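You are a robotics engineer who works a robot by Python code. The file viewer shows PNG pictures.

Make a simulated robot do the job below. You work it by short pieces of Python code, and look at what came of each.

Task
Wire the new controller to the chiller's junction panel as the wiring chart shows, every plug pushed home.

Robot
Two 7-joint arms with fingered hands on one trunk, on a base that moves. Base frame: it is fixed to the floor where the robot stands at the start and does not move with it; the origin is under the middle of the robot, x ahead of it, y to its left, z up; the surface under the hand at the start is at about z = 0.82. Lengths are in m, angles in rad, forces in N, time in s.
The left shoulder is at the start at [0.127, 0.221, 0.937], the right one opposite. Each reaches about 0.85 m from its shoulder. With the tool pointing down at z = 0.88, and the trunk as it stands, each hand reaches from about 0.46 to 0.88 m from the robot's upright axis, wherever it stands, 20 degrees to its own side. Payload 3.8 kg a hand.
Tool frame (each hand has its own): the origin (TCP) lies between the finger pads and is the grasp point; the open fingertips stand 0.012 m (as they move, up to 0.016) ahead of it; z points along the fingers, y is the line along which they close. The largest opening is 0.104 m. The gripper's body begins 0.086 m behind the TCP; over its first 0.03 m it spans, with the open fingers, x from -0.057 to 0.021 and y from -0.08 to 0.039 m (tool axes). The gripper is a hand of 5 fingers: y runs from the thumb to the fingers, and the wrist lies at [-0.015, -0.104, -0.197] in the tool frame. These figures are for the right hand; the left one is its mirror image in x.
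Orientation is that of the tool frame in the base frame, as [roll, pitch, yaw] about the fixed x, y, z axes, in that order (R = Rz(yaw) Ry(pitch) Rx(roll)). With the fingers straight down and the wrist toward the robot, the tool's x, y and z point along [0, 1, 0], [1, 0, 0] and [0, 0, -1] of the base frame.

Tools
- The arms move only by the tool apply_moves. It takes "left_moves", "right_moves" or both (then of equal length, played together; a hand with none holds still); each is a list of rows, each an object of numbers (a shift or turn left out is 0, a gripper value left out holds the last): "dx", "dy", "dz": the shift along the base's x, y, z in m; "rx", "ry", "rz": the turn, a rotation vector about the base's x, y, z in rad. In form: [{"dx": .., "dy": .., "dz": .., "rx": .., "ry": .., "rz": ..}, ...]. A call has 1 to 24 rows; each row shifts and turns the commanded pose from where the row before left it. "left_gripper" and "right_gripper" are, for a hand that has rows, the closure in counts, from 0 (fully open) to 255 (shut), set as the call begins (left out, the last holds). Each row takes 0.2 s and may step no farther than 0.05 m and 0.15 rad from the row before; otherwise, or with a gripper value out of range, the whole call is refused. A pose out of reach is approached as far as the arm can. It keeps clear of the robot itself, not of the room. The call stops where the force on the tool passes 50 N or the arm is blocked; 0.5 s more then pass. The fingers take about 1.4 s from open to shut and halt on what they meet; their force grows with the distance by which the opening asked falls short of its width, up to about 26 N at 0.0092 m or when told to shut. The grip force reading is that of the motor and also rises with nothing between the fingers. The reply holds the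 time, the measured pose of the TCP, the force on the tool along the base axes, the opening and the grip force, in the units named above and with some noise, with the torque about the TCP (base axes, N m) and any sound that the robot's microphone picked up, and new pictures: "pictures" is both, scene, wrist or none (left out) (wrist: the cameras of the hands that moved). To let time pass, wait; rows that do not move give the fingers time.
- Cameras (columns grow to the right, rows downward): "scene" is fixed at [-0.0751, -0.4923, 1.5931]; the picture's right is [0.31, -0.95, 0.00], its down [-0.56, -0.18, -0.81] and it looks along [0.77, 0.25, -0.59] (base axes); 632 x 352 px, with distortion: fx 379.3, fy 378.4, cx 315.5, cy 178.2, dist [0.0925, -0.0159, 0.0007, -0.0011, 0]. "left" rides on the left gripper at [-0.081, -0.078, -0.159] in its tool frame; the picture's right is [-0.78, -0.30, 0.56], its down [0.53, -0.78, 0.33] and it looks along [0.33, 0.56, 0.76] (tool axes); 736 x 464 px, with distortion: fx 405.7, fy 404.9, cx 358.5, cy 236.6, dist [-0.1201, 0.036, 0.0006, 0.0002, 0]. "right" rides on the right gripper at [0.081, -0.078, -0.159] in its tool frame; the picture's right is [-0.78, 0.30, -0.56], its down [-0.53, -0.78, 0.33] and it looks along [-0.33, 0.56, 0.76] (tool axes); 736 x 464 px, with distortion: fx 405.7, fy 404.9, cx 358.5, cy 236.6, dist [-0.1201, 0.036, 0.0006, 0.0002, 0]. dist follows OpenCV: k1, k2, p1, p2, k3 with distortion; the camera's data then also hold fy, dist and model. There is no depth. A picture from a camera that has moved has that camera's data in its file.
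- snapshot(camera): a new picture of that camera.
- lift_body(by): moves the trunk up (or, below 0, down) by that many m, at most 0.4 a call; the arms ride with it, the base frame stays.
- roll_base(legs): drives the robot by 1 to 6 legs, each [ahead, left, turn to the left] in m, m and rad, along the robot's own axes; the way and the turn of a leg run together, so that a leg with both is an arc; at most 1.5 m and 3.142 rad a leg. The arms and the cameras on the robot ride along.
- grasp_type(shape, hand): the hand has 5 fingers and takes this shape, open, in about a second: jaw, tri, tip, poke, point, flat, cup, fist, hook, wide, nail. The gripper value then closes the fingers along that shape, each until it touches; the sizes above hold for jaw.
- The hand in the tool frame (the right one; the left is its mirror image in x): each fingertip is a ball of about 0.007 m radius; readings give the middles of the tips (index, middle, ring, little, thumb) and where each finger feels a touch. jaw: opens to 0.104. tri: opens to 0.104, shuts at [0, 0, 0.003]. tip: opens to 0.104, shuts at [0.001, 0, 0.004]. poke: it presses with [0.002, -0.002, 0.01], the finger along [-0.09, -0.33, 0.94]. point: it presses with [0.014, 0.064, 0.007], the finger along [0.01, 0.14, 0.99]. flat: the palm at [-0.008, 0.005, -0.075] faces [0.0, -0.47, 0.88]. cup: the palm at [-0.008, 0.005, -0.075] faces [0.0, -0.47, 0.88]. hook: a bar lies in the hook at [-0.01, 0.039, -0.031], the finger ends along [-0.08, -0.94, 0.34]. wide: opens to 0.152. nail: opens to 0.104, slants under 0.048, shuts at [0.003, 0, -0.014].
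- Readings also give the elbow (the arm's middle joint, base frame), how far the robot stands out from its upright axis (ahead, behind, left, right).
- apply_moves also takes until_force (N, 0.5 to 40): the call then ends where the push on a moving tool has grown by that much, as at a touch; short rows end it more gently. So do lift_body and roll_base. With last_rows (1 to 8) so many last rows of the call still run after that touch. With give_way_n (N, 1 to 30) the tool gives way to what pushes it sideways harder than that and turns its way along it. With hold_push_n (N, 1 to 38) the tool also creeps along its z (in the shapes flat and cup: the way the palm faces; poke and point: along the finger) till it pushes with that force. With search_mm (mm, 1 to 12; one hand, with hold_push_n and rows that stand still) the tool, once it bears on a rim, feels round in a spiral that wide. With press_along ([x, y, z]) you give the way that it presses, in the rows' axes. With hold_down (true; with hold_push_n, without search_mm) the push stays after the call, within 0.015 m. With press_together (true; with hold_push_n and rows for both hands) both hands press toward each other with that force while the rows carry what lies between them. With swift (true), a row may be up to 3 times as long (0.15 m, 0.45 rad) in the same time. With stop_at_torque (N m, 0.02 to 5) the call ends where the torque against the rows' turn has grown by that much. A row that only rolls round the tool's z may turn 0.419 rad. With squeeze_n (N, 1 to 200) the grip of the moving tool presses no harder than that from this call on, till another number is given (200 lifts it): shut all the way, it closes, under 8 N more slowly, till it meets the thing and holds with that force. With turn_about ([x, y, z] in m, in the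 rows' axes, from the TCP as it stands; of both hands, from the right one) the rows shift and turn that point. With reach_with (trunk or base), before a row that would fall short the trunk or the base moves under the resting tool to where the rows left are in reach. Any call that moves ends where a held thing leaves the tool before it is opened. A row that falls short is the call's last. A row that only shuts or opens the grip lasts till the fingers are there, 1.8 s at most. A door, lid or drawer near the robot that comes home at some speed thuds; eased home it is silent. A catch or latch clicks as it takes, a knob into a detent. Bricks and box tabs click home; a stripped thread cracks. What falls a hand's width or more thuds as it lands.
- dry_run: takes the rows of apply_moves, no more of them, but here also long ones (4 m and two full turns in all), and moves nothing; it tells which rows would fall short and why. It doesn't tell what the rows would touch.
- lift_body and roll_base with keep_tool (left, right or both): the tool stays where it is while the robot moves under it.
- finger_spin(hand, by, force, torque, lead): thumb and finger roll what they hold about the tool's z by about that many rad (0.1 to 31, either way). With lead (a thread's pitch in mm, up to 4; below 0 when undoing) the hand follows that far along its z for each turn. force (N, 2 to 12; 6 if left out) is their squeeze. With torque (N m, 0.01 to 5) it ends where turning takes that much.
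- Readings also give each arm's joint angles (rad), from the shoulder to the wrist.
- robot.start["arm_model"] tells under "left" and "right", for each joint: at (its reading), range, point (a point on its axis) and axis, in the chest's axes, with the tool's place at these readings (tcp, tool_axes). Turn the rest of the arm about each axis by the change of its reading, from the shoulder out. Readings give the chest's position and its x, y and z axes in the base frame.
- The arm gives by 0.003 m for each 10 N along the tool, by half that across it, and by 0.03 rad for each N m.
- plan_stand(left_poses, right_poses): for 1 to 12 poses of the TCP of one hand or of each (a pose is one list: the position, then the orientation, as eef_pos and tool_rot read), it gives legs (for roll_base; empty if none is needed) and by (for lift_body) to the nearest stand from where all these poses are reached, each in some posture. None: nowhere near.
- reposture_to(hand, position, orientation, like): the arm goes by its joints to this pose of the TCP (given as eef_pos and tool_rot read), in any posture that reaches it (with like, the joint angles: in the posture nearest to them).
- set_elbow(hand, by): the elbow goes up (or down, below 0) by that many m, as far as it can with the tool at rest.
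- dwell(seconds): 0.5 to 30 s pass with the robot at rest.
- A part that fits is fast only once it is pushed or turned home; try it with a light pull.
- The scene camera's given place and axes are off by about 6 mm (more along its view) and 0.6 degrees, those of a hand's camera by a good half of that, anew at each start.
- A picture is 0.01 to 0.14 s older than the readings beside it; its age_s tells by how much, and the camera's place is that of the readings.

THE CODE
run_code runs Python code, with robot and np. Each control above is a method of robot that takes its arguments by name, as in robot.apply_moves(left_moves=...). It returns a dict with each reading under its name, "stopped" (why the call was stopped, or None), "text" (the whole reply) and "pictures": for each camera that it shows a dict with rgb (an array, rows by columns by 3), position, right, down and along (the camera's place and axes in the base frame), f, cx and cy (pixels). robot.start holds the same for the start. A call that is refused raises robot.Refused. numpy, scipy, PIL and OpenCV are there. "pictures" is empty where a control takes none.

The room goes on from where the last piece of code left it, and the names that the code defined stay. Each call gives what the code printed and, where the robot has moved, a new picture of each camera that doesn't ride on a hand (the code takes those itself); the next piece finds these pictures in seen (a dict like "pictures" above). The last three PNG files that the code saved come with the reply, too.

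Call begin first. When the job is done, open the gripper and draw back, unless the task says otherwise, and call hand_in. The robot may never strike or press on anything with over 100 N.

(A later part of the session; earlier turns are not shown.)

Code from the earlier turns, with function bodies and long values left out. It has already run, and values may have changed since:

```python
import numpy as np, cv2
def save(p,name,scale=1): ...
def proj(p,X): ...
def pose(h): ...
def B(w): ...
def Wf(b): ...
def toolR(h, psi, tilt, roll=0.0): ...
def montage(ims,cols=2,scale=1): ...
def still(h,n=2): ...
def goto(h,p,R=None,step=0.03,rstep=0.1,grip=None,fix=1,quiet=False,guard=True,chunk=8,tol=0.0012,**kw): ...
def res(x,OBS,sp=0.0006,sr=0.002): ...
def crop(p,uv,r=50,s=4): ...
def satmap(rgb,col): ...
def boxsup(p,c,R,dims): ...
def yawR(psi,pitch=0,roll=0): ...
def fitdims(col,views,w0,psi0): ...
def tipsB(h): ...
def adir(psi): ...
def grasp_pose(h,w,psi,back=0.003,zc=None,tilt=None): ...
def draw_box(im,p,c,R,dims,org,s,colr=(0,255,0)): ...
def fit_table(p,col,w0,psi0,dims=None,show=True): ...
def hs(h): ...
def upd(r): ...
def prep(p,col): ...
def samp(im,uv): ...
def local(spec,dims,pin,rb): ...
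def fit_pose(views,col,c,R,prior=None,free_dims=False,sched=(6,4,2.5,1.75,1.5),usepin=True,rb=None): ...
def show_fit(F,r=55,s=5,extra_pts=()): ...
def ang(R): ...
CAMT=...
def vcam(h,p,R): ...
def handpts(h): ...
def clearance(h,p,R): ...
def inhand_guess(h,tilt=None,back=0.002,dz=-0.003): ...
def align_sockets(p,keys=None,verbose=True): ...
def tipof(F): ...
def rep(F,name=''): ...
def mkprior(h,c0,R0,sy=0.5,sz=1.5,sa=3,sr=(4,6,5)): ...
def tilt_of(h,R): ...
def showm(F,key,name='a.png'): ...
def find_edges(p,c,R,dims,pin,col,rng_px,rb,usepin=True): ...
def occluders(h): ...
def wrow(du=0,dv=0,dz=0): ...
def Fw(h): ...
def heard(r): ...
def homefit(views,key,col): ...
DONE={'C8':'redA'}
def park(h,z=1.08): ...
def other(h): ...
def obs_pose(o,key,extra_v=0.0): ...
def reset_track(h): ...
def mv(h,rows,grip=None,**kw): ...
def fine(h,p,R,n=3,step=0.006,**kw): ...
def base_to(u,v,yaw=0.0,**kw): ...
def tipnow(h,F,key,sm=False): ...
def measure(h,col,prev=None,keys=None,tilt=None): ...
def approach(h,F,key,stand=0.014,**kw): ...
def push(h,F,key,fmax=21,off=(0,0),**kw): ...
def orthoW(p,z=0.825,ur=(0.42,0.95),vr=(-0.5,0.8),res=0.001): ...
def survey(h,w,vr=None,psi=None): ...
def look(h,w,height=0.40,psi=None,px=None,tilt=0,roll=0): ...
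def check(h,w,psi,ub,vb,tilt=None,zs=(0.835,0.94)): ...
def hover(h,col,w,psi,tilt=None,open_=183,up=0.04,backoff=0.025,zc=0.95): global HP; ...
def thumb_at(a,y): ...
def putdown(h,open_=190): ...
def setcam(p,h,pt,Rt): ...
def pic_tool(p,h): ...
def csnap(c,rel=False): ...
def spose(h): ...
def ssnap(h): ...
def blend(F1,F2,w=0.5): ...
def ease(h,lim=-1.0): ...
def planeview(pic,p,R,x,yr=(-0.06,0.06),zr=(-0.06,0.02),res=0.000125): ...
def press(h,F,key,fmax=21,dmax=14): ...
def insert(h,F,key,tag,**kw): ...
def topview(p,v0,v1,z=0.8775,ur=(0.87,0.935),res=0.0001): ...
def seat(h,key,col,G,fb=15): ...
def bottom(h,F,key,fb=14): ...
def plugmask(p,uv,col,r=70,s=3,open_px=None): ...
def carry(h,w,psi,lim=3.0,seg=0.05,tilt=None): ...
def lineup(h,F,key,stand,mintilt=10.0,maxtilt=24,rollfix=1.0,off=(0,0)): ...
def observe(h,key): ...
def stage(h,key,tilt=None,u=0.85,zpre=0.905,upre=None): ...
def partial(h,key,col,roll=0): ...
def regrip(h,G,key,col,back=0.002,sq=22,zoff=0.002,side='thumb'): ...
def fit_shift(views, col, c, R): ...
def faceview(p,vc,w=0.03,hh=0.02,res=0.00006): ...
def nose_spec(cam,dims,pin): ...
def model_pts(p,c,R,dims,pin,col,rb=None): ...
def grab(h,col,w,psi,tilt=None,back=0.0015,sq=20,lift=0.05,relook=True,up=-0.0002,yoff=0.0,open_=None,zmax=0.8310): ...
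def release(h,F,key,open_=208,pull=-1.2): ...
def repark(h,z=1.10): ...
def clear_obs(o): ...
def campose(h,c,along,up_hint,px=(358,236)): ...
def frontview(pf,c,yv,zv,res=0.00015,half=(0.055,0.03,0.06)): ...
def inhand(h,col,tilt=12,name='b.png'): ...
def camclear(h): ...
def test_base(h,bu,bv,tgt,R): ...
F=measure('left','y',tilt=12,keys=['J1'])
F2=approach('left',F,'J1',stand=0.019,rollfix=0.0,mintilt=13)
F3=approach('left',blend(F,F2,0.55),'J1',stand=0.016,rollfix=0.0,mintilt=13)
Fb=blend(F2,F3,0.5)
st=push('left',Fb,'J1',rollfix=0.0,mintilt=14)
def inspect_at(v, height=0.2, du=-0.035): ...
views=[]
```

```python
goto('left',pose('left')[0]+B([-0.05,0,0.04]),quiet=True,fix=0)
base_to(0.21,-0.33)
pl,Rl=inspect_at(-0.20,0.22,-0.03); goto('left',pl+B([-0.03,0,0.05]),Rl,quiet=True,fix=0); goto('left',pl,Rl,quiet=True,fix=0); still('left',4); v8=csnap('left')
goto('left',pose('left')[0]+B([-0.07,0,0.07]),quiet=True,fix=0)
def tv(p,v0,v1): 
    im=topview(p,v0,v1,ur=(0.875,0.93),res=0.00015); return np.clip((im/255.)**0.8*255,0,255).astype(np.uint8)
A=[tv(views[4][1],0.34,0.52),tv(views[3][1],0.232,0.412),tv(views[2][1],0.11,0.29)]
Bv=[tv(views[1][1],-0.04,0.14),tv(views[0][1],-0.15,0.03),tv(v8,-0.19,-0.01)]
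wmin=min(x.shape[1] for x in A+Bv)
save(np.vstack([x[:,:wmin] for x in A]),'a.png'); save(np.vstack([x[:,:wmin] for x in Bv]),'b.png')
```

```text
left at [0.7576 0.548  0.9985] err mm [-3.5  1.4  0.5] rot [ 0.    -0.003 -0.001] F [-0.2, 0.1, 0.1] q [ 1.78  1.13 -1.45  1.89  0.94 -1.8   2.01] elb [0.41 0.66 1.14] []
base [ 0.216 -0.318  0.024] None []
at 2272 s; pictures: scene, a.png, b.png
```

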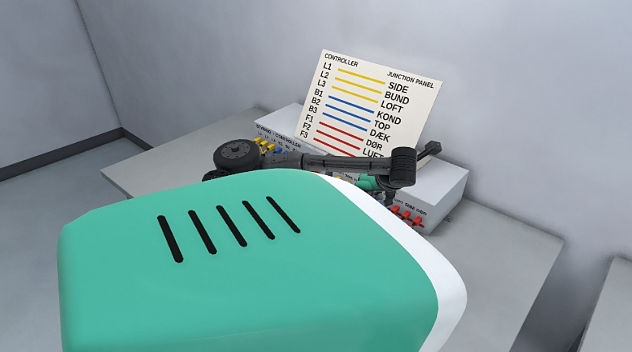

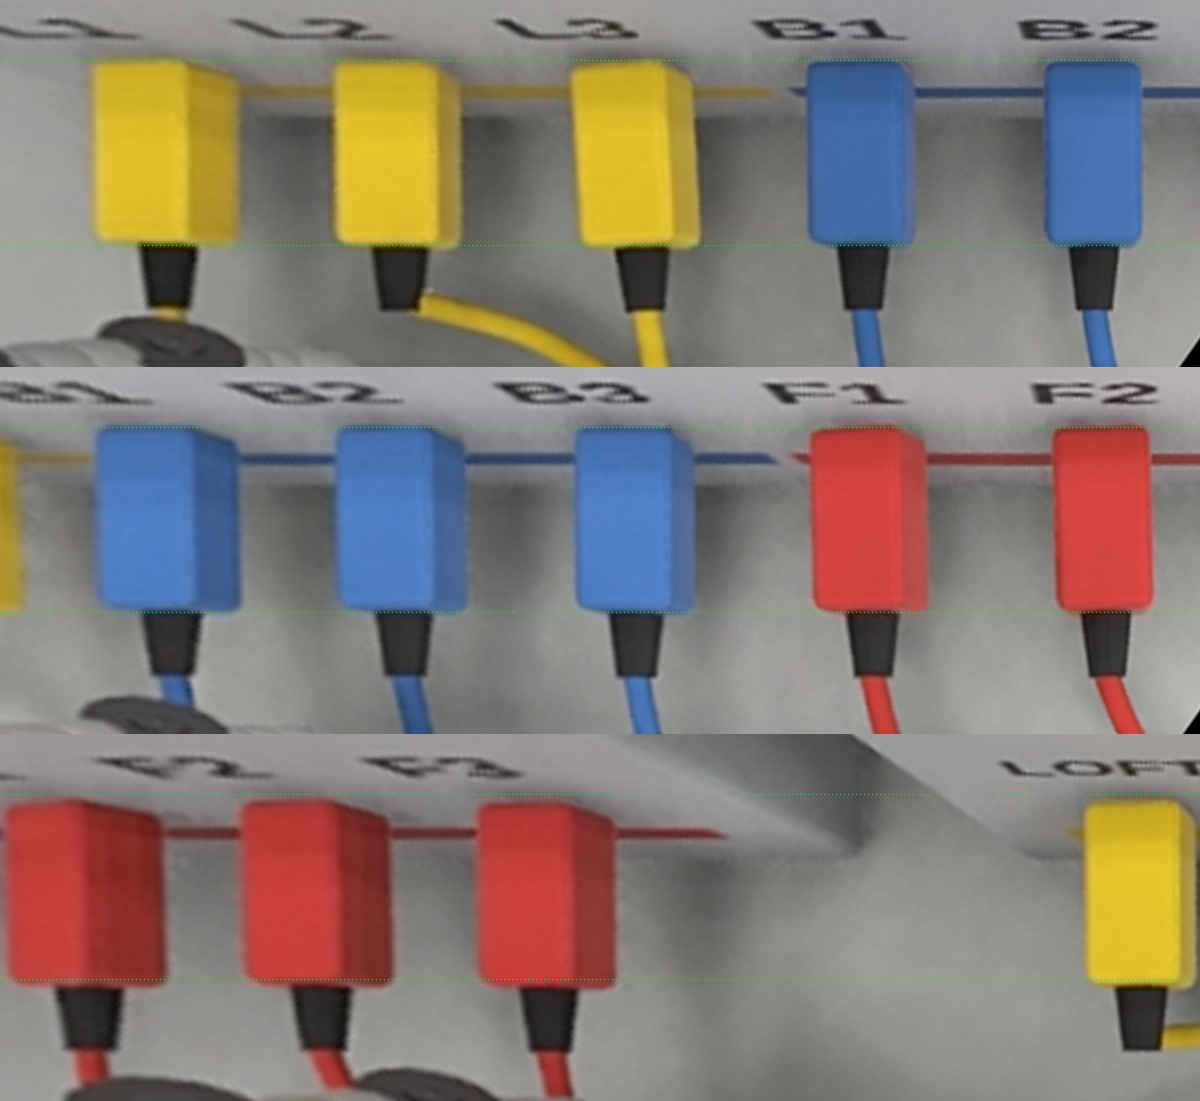

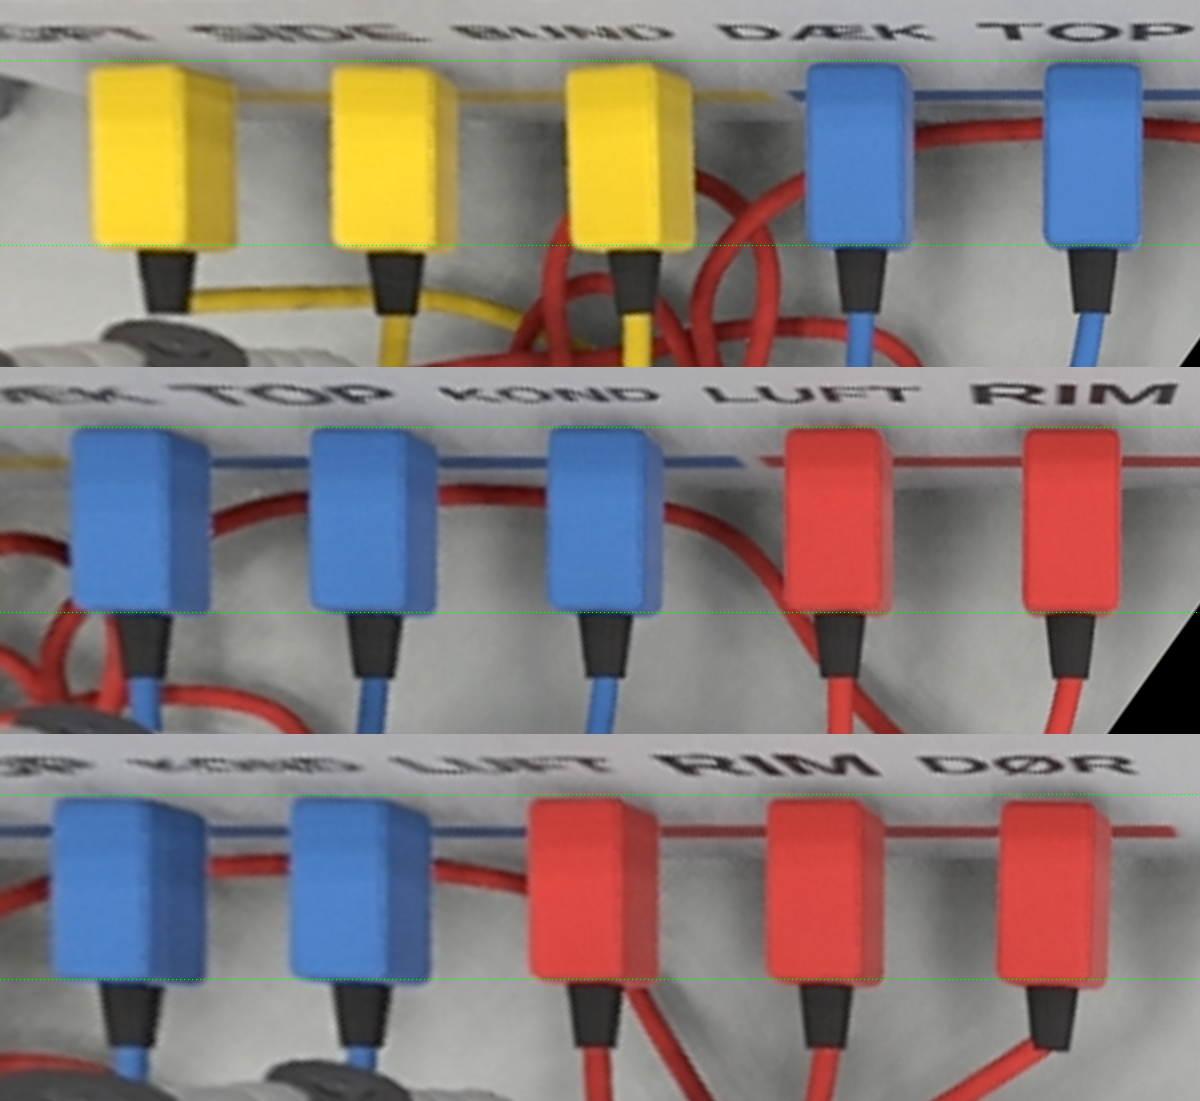

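```python
park('left')
base_to(0.13,-0.18)
p1=look('left',(0.84,0.05),0.30,psi=-75,roll=5,px=(520,215))
base_to(0.13,0.05)
p2=look('left',(0.80,0.27),0.40,psi=-80,roll=8,px=(520,215))
save(cv2.resize(p1['rgb'][0:464,250:736],None,fx=2.4,fy=2.4,interpolation=cv2.INTER_CUBIC),'a.png')
save(cv2.resize(p2['rgb'][0:464,250:736],None,fx=2.4,fy=2.4,interpolation=cv2.INTER_CUBIC),'b.png')
```

```text
left at [0.6349 0.0625 1.0771] err mm [ 0.9 -0.5  2.9] rot [-0.     0.004  0.006] F [0.6, 0.5, 0.5] q [ 2.    1.68 -1.34  2.15  1.53 -1.41  0.46] elb [0.26 0.2  1.13] []
base [ 0.129 -0.179  0.031] None []
base [ 0.132  0.058 -0.008] None []
at 2284 s; pictures: scene, a.png, b.png
```

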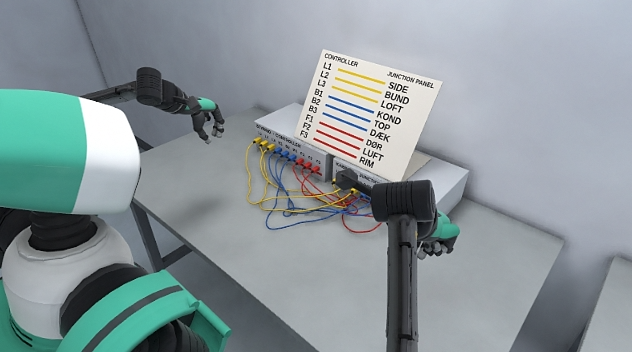

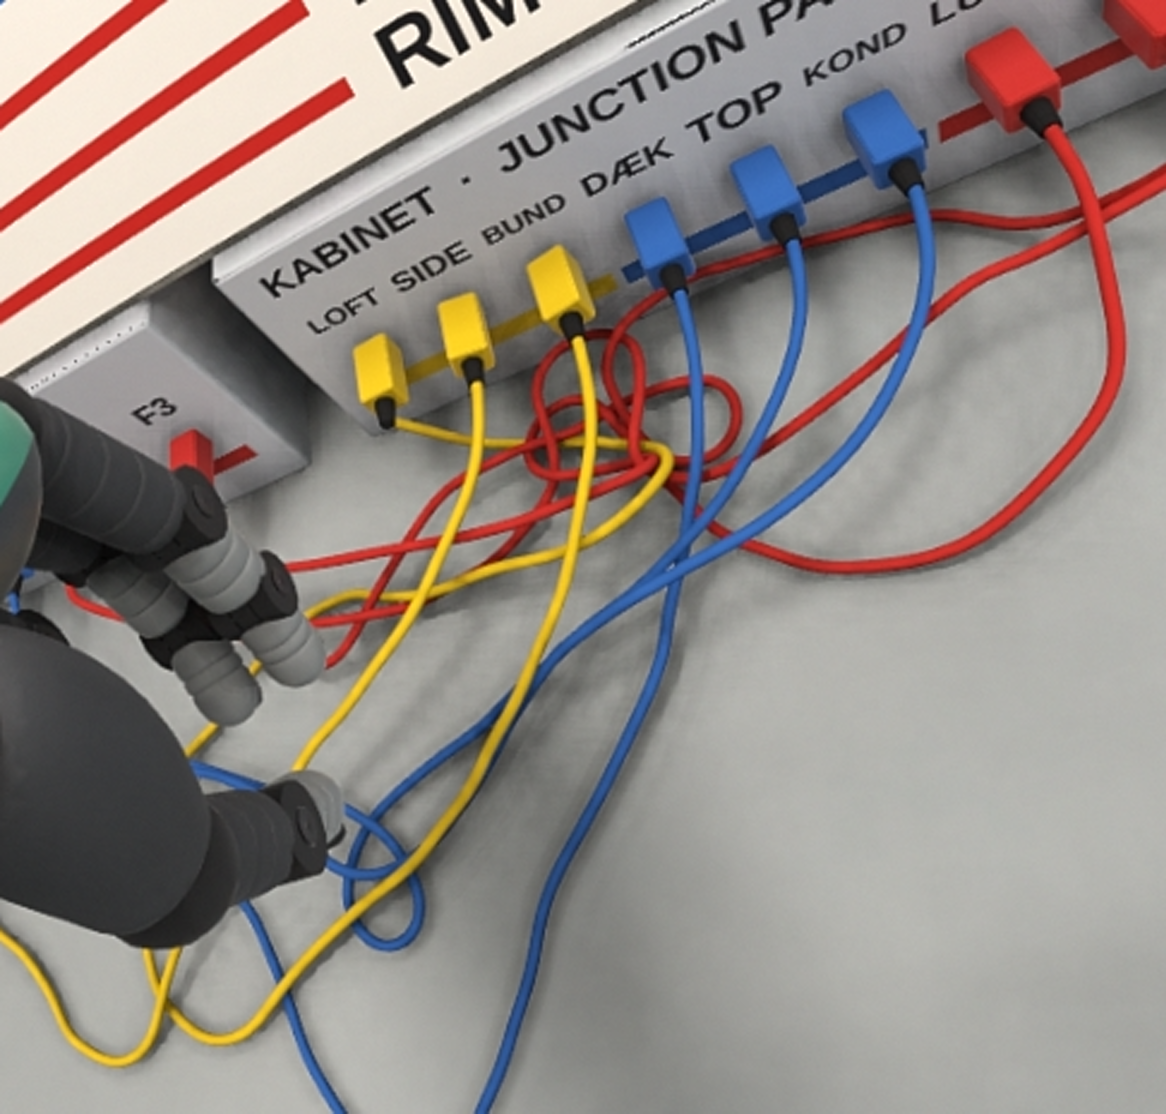

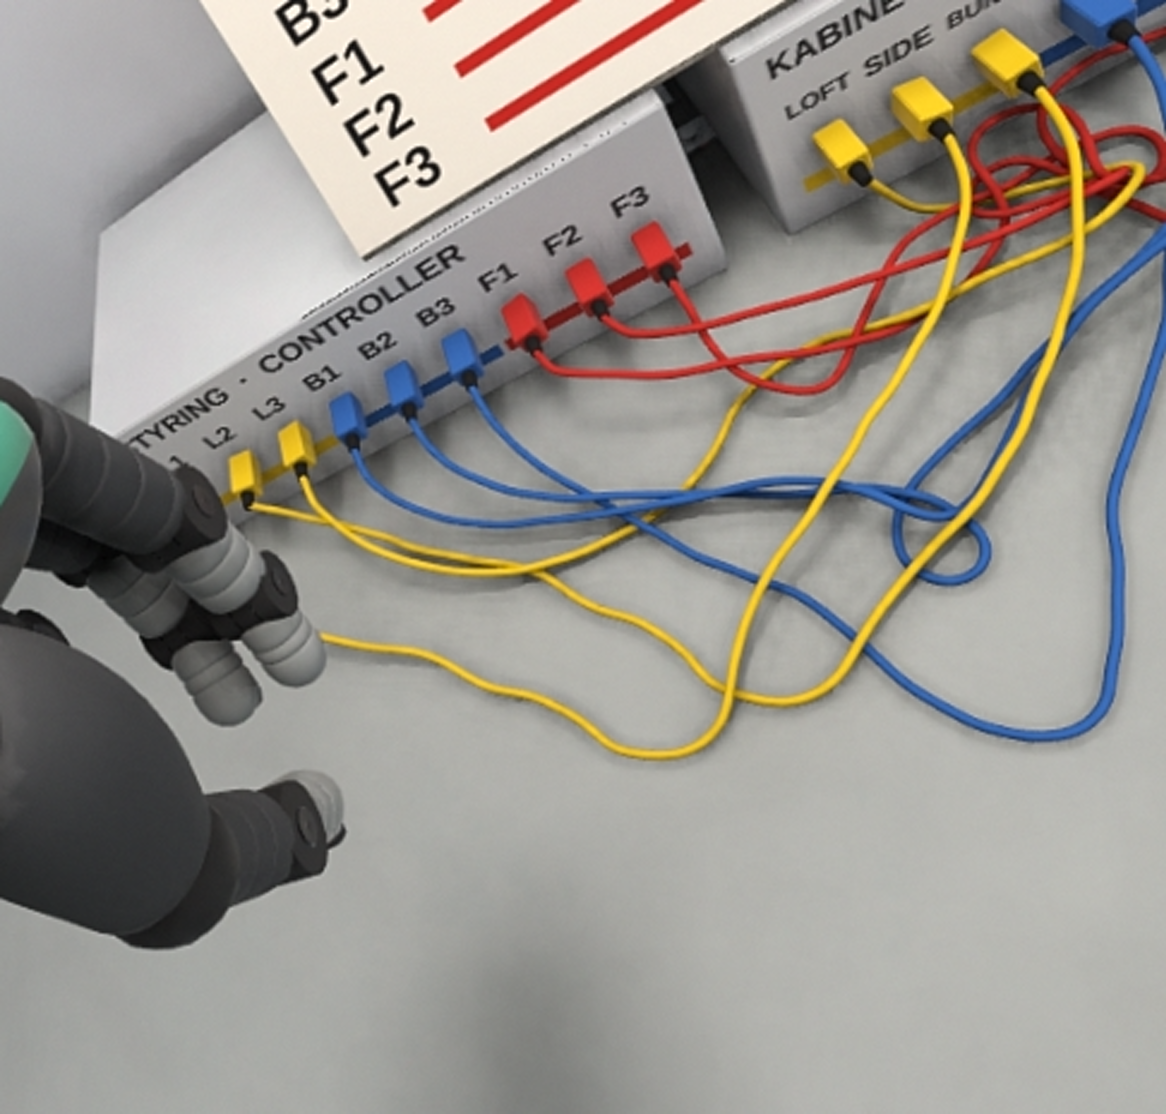

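```python
base_to(0.20,-0.20)
tg=np.array([0.868,0.04,0.835]); KV=[]
for off,psi_,roll_ in [((-0.04,0.0,0.26),-40,0),((-0.10,0.05,0.24),-70,0),((-0.05,-0.07,0.25),-30,8)]:
    R=toolR('left',psi_,12,roll_); c=B(tg+np.array(off)); pl=c-R@CAMT['left'][0]
    print('tcp',Wf(pl))
    if Wf(pl)[2]<0.91 or Wf(pl)[0]>0.875: print('skip'); continue
    goto('left',pl,R,quiet=True,fix=0); still('left',4); q=csnap('left'); KV.append(q); print(proj(q,B(tg)))
def kview(q):
    us=np.arange(0.93,0.79,-0.0002); vs=np.arange(0.16,-0.08,-0.0002); UU,VV=np.meshgrid(us,vs,indexing='ij')
    uv=proj(q,B(np.c_[UU.ravel(),VV.ravel(),np.full(UU.size,0.835)])).astype(np.float32).reshape(len(us),len(vs),2)
    return np.clip((cv2.remap(q['rgb'],uv[...,0],uv[...,1],cv2.INTER_CUBIC)/255.)**0.8*255,0,255).astype(np.uint8)
for q,n in zip(KV,['a.png','b.png','c.png']): save(kview(q),n)
```

```text
base [ 0.202 -0.206 -0.012] None []
tcp [0.8428 0.1294 0.9226]
[[568.3201 369.0262]]
tcp [0.8255 0.1601 0.9026]
skip
tcp [0.8286 0.0808 0.9252]
[[509.7662 350.2017]]
at 2292 s; pictures: scene, a.png, b.png
```

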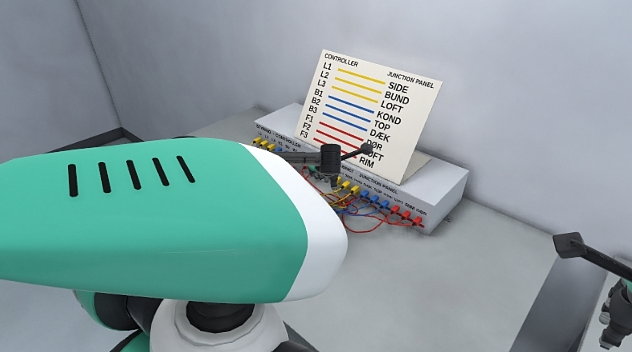

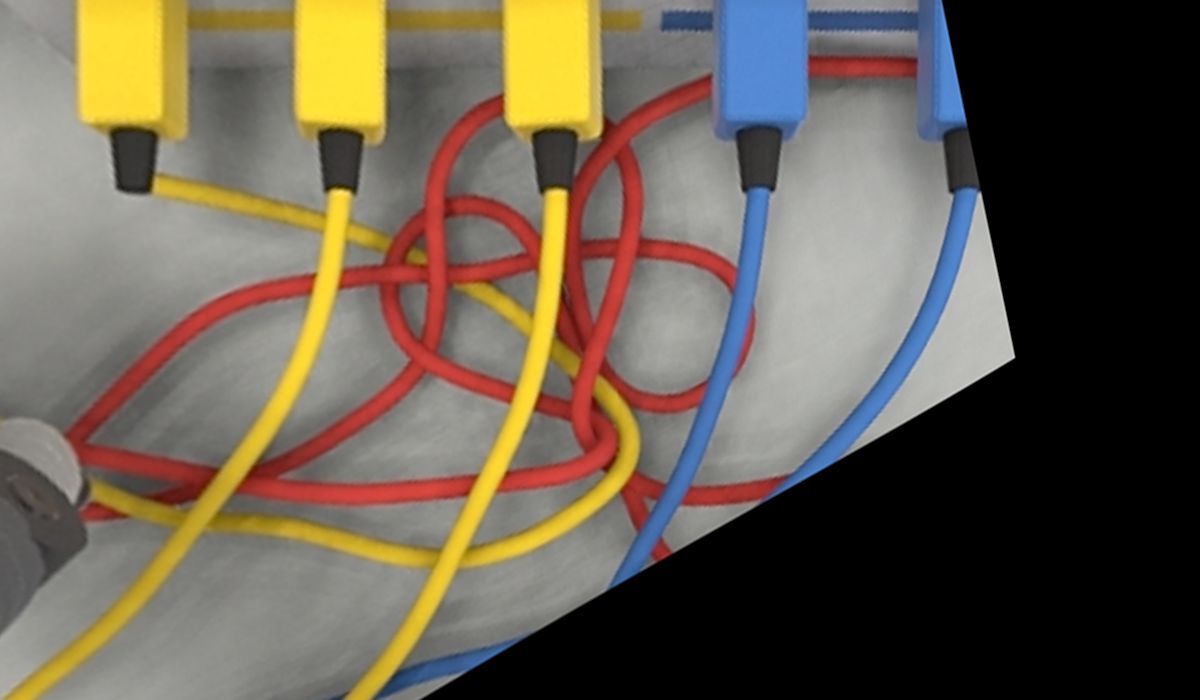

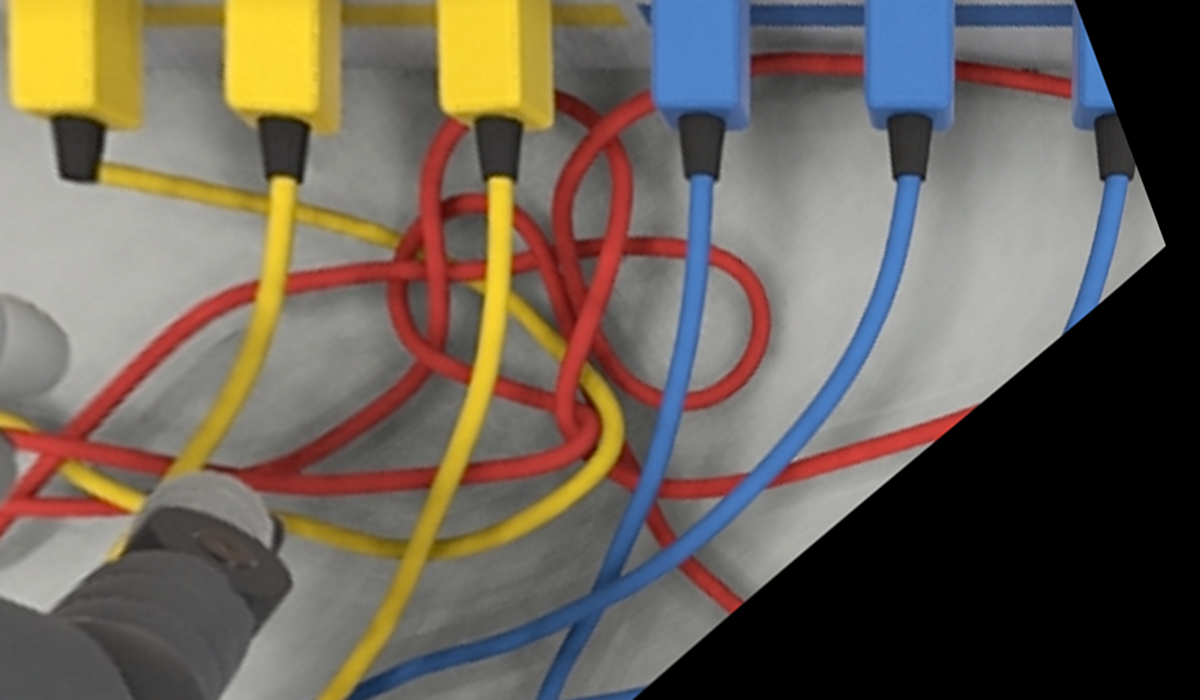

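```python
goto('left',pose('left')[0]+B([-0.06,0,0.07]),quiet=True,fix=0); park('left')
base_to(-0.10,0.25)
r=upd(robot.apply_moves(left_moves=[{'dz':0.0}]*4,right_moves=[{'dz':0.0}]*4,left_gripper=0,right_gripper=0))
r=upd(robot.dwell(seconds=5)); print(heard(r)); hs('left'); hs('right')
sc=robot.snapshot(camera='scene')['pictures']['scene']; s0=robot.start['pictures']['scene']
save(np.vstack([cv2.resize(x['rgb'][35:275,210:500],None,fx=3,fy=3,interpolation=cv2.INTER_CUBIC) for x in (s0,sc)]),'a.png')
```

```text
base [-0.097  0.238 -0.012] None []

gap 0.0972 Fg 0.0 tips [-0.009   0.0569  0.0035] [-0.0004 -0.0602  0.0013] touch None F [-0.1  0.  -0. ] tcp [0.3253 0.6203 1.0788]
gap 0.1031 Fg 0.0 tips [0.0087 0.0576 0.0032] [-0.0002 -0.0589  0.002 ] touch None F [ 0.   0.  -0.1] tcp [ 0.337  -0.1265  1.1011]
at 2312 s; pictures: scene, a.png
```

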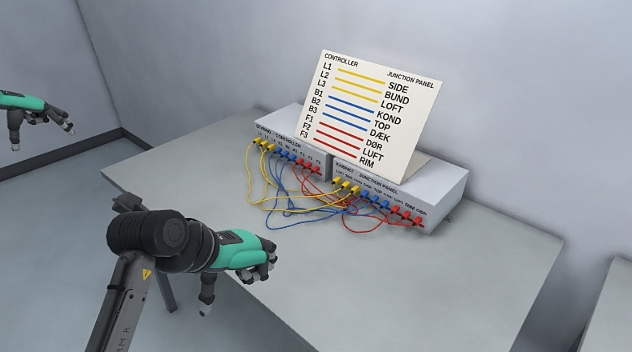

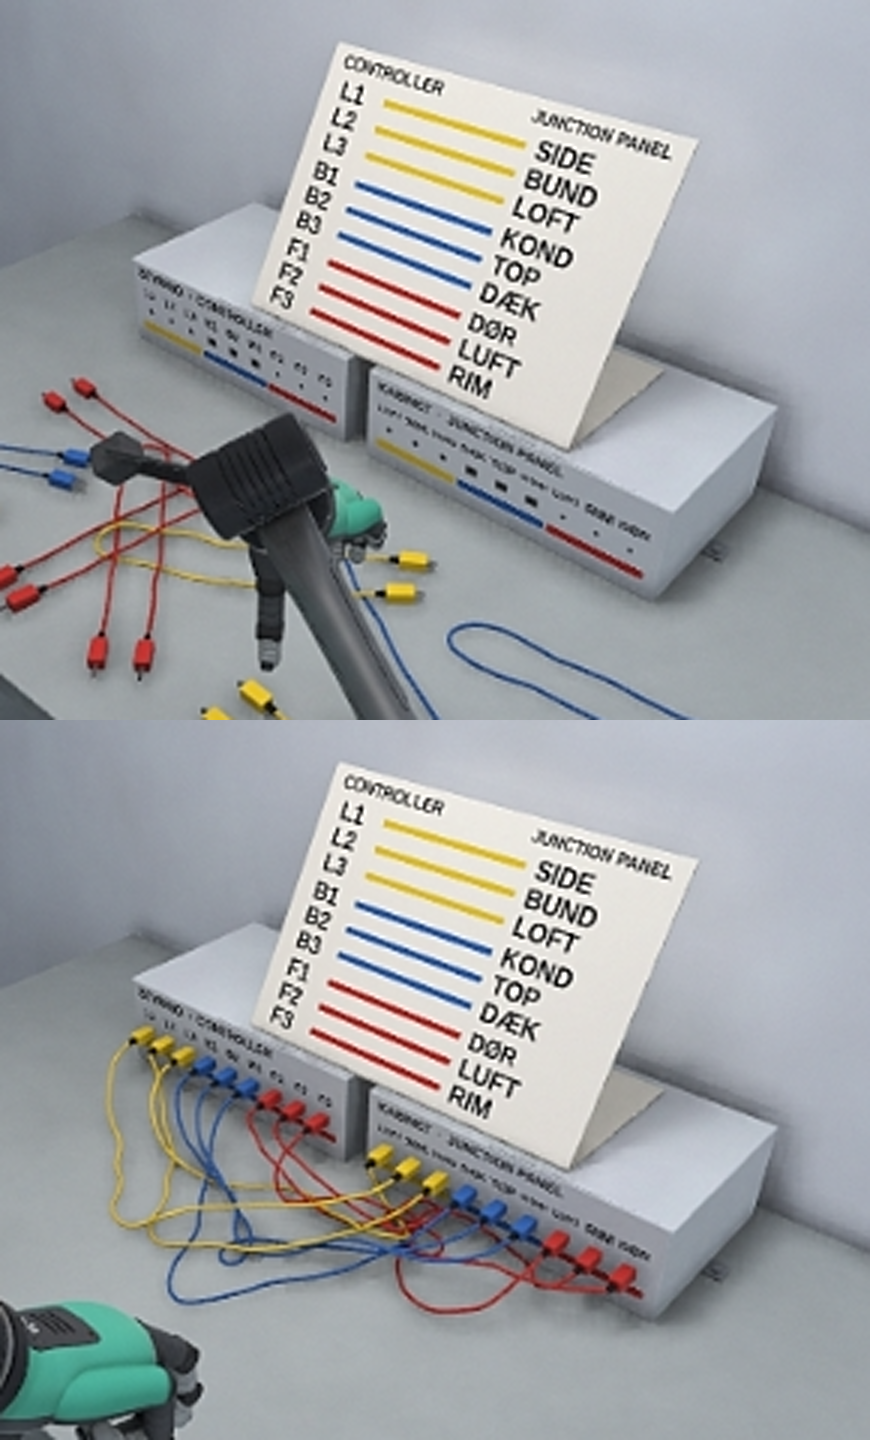

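Request:
hand_in()

```text
Handed in.
```

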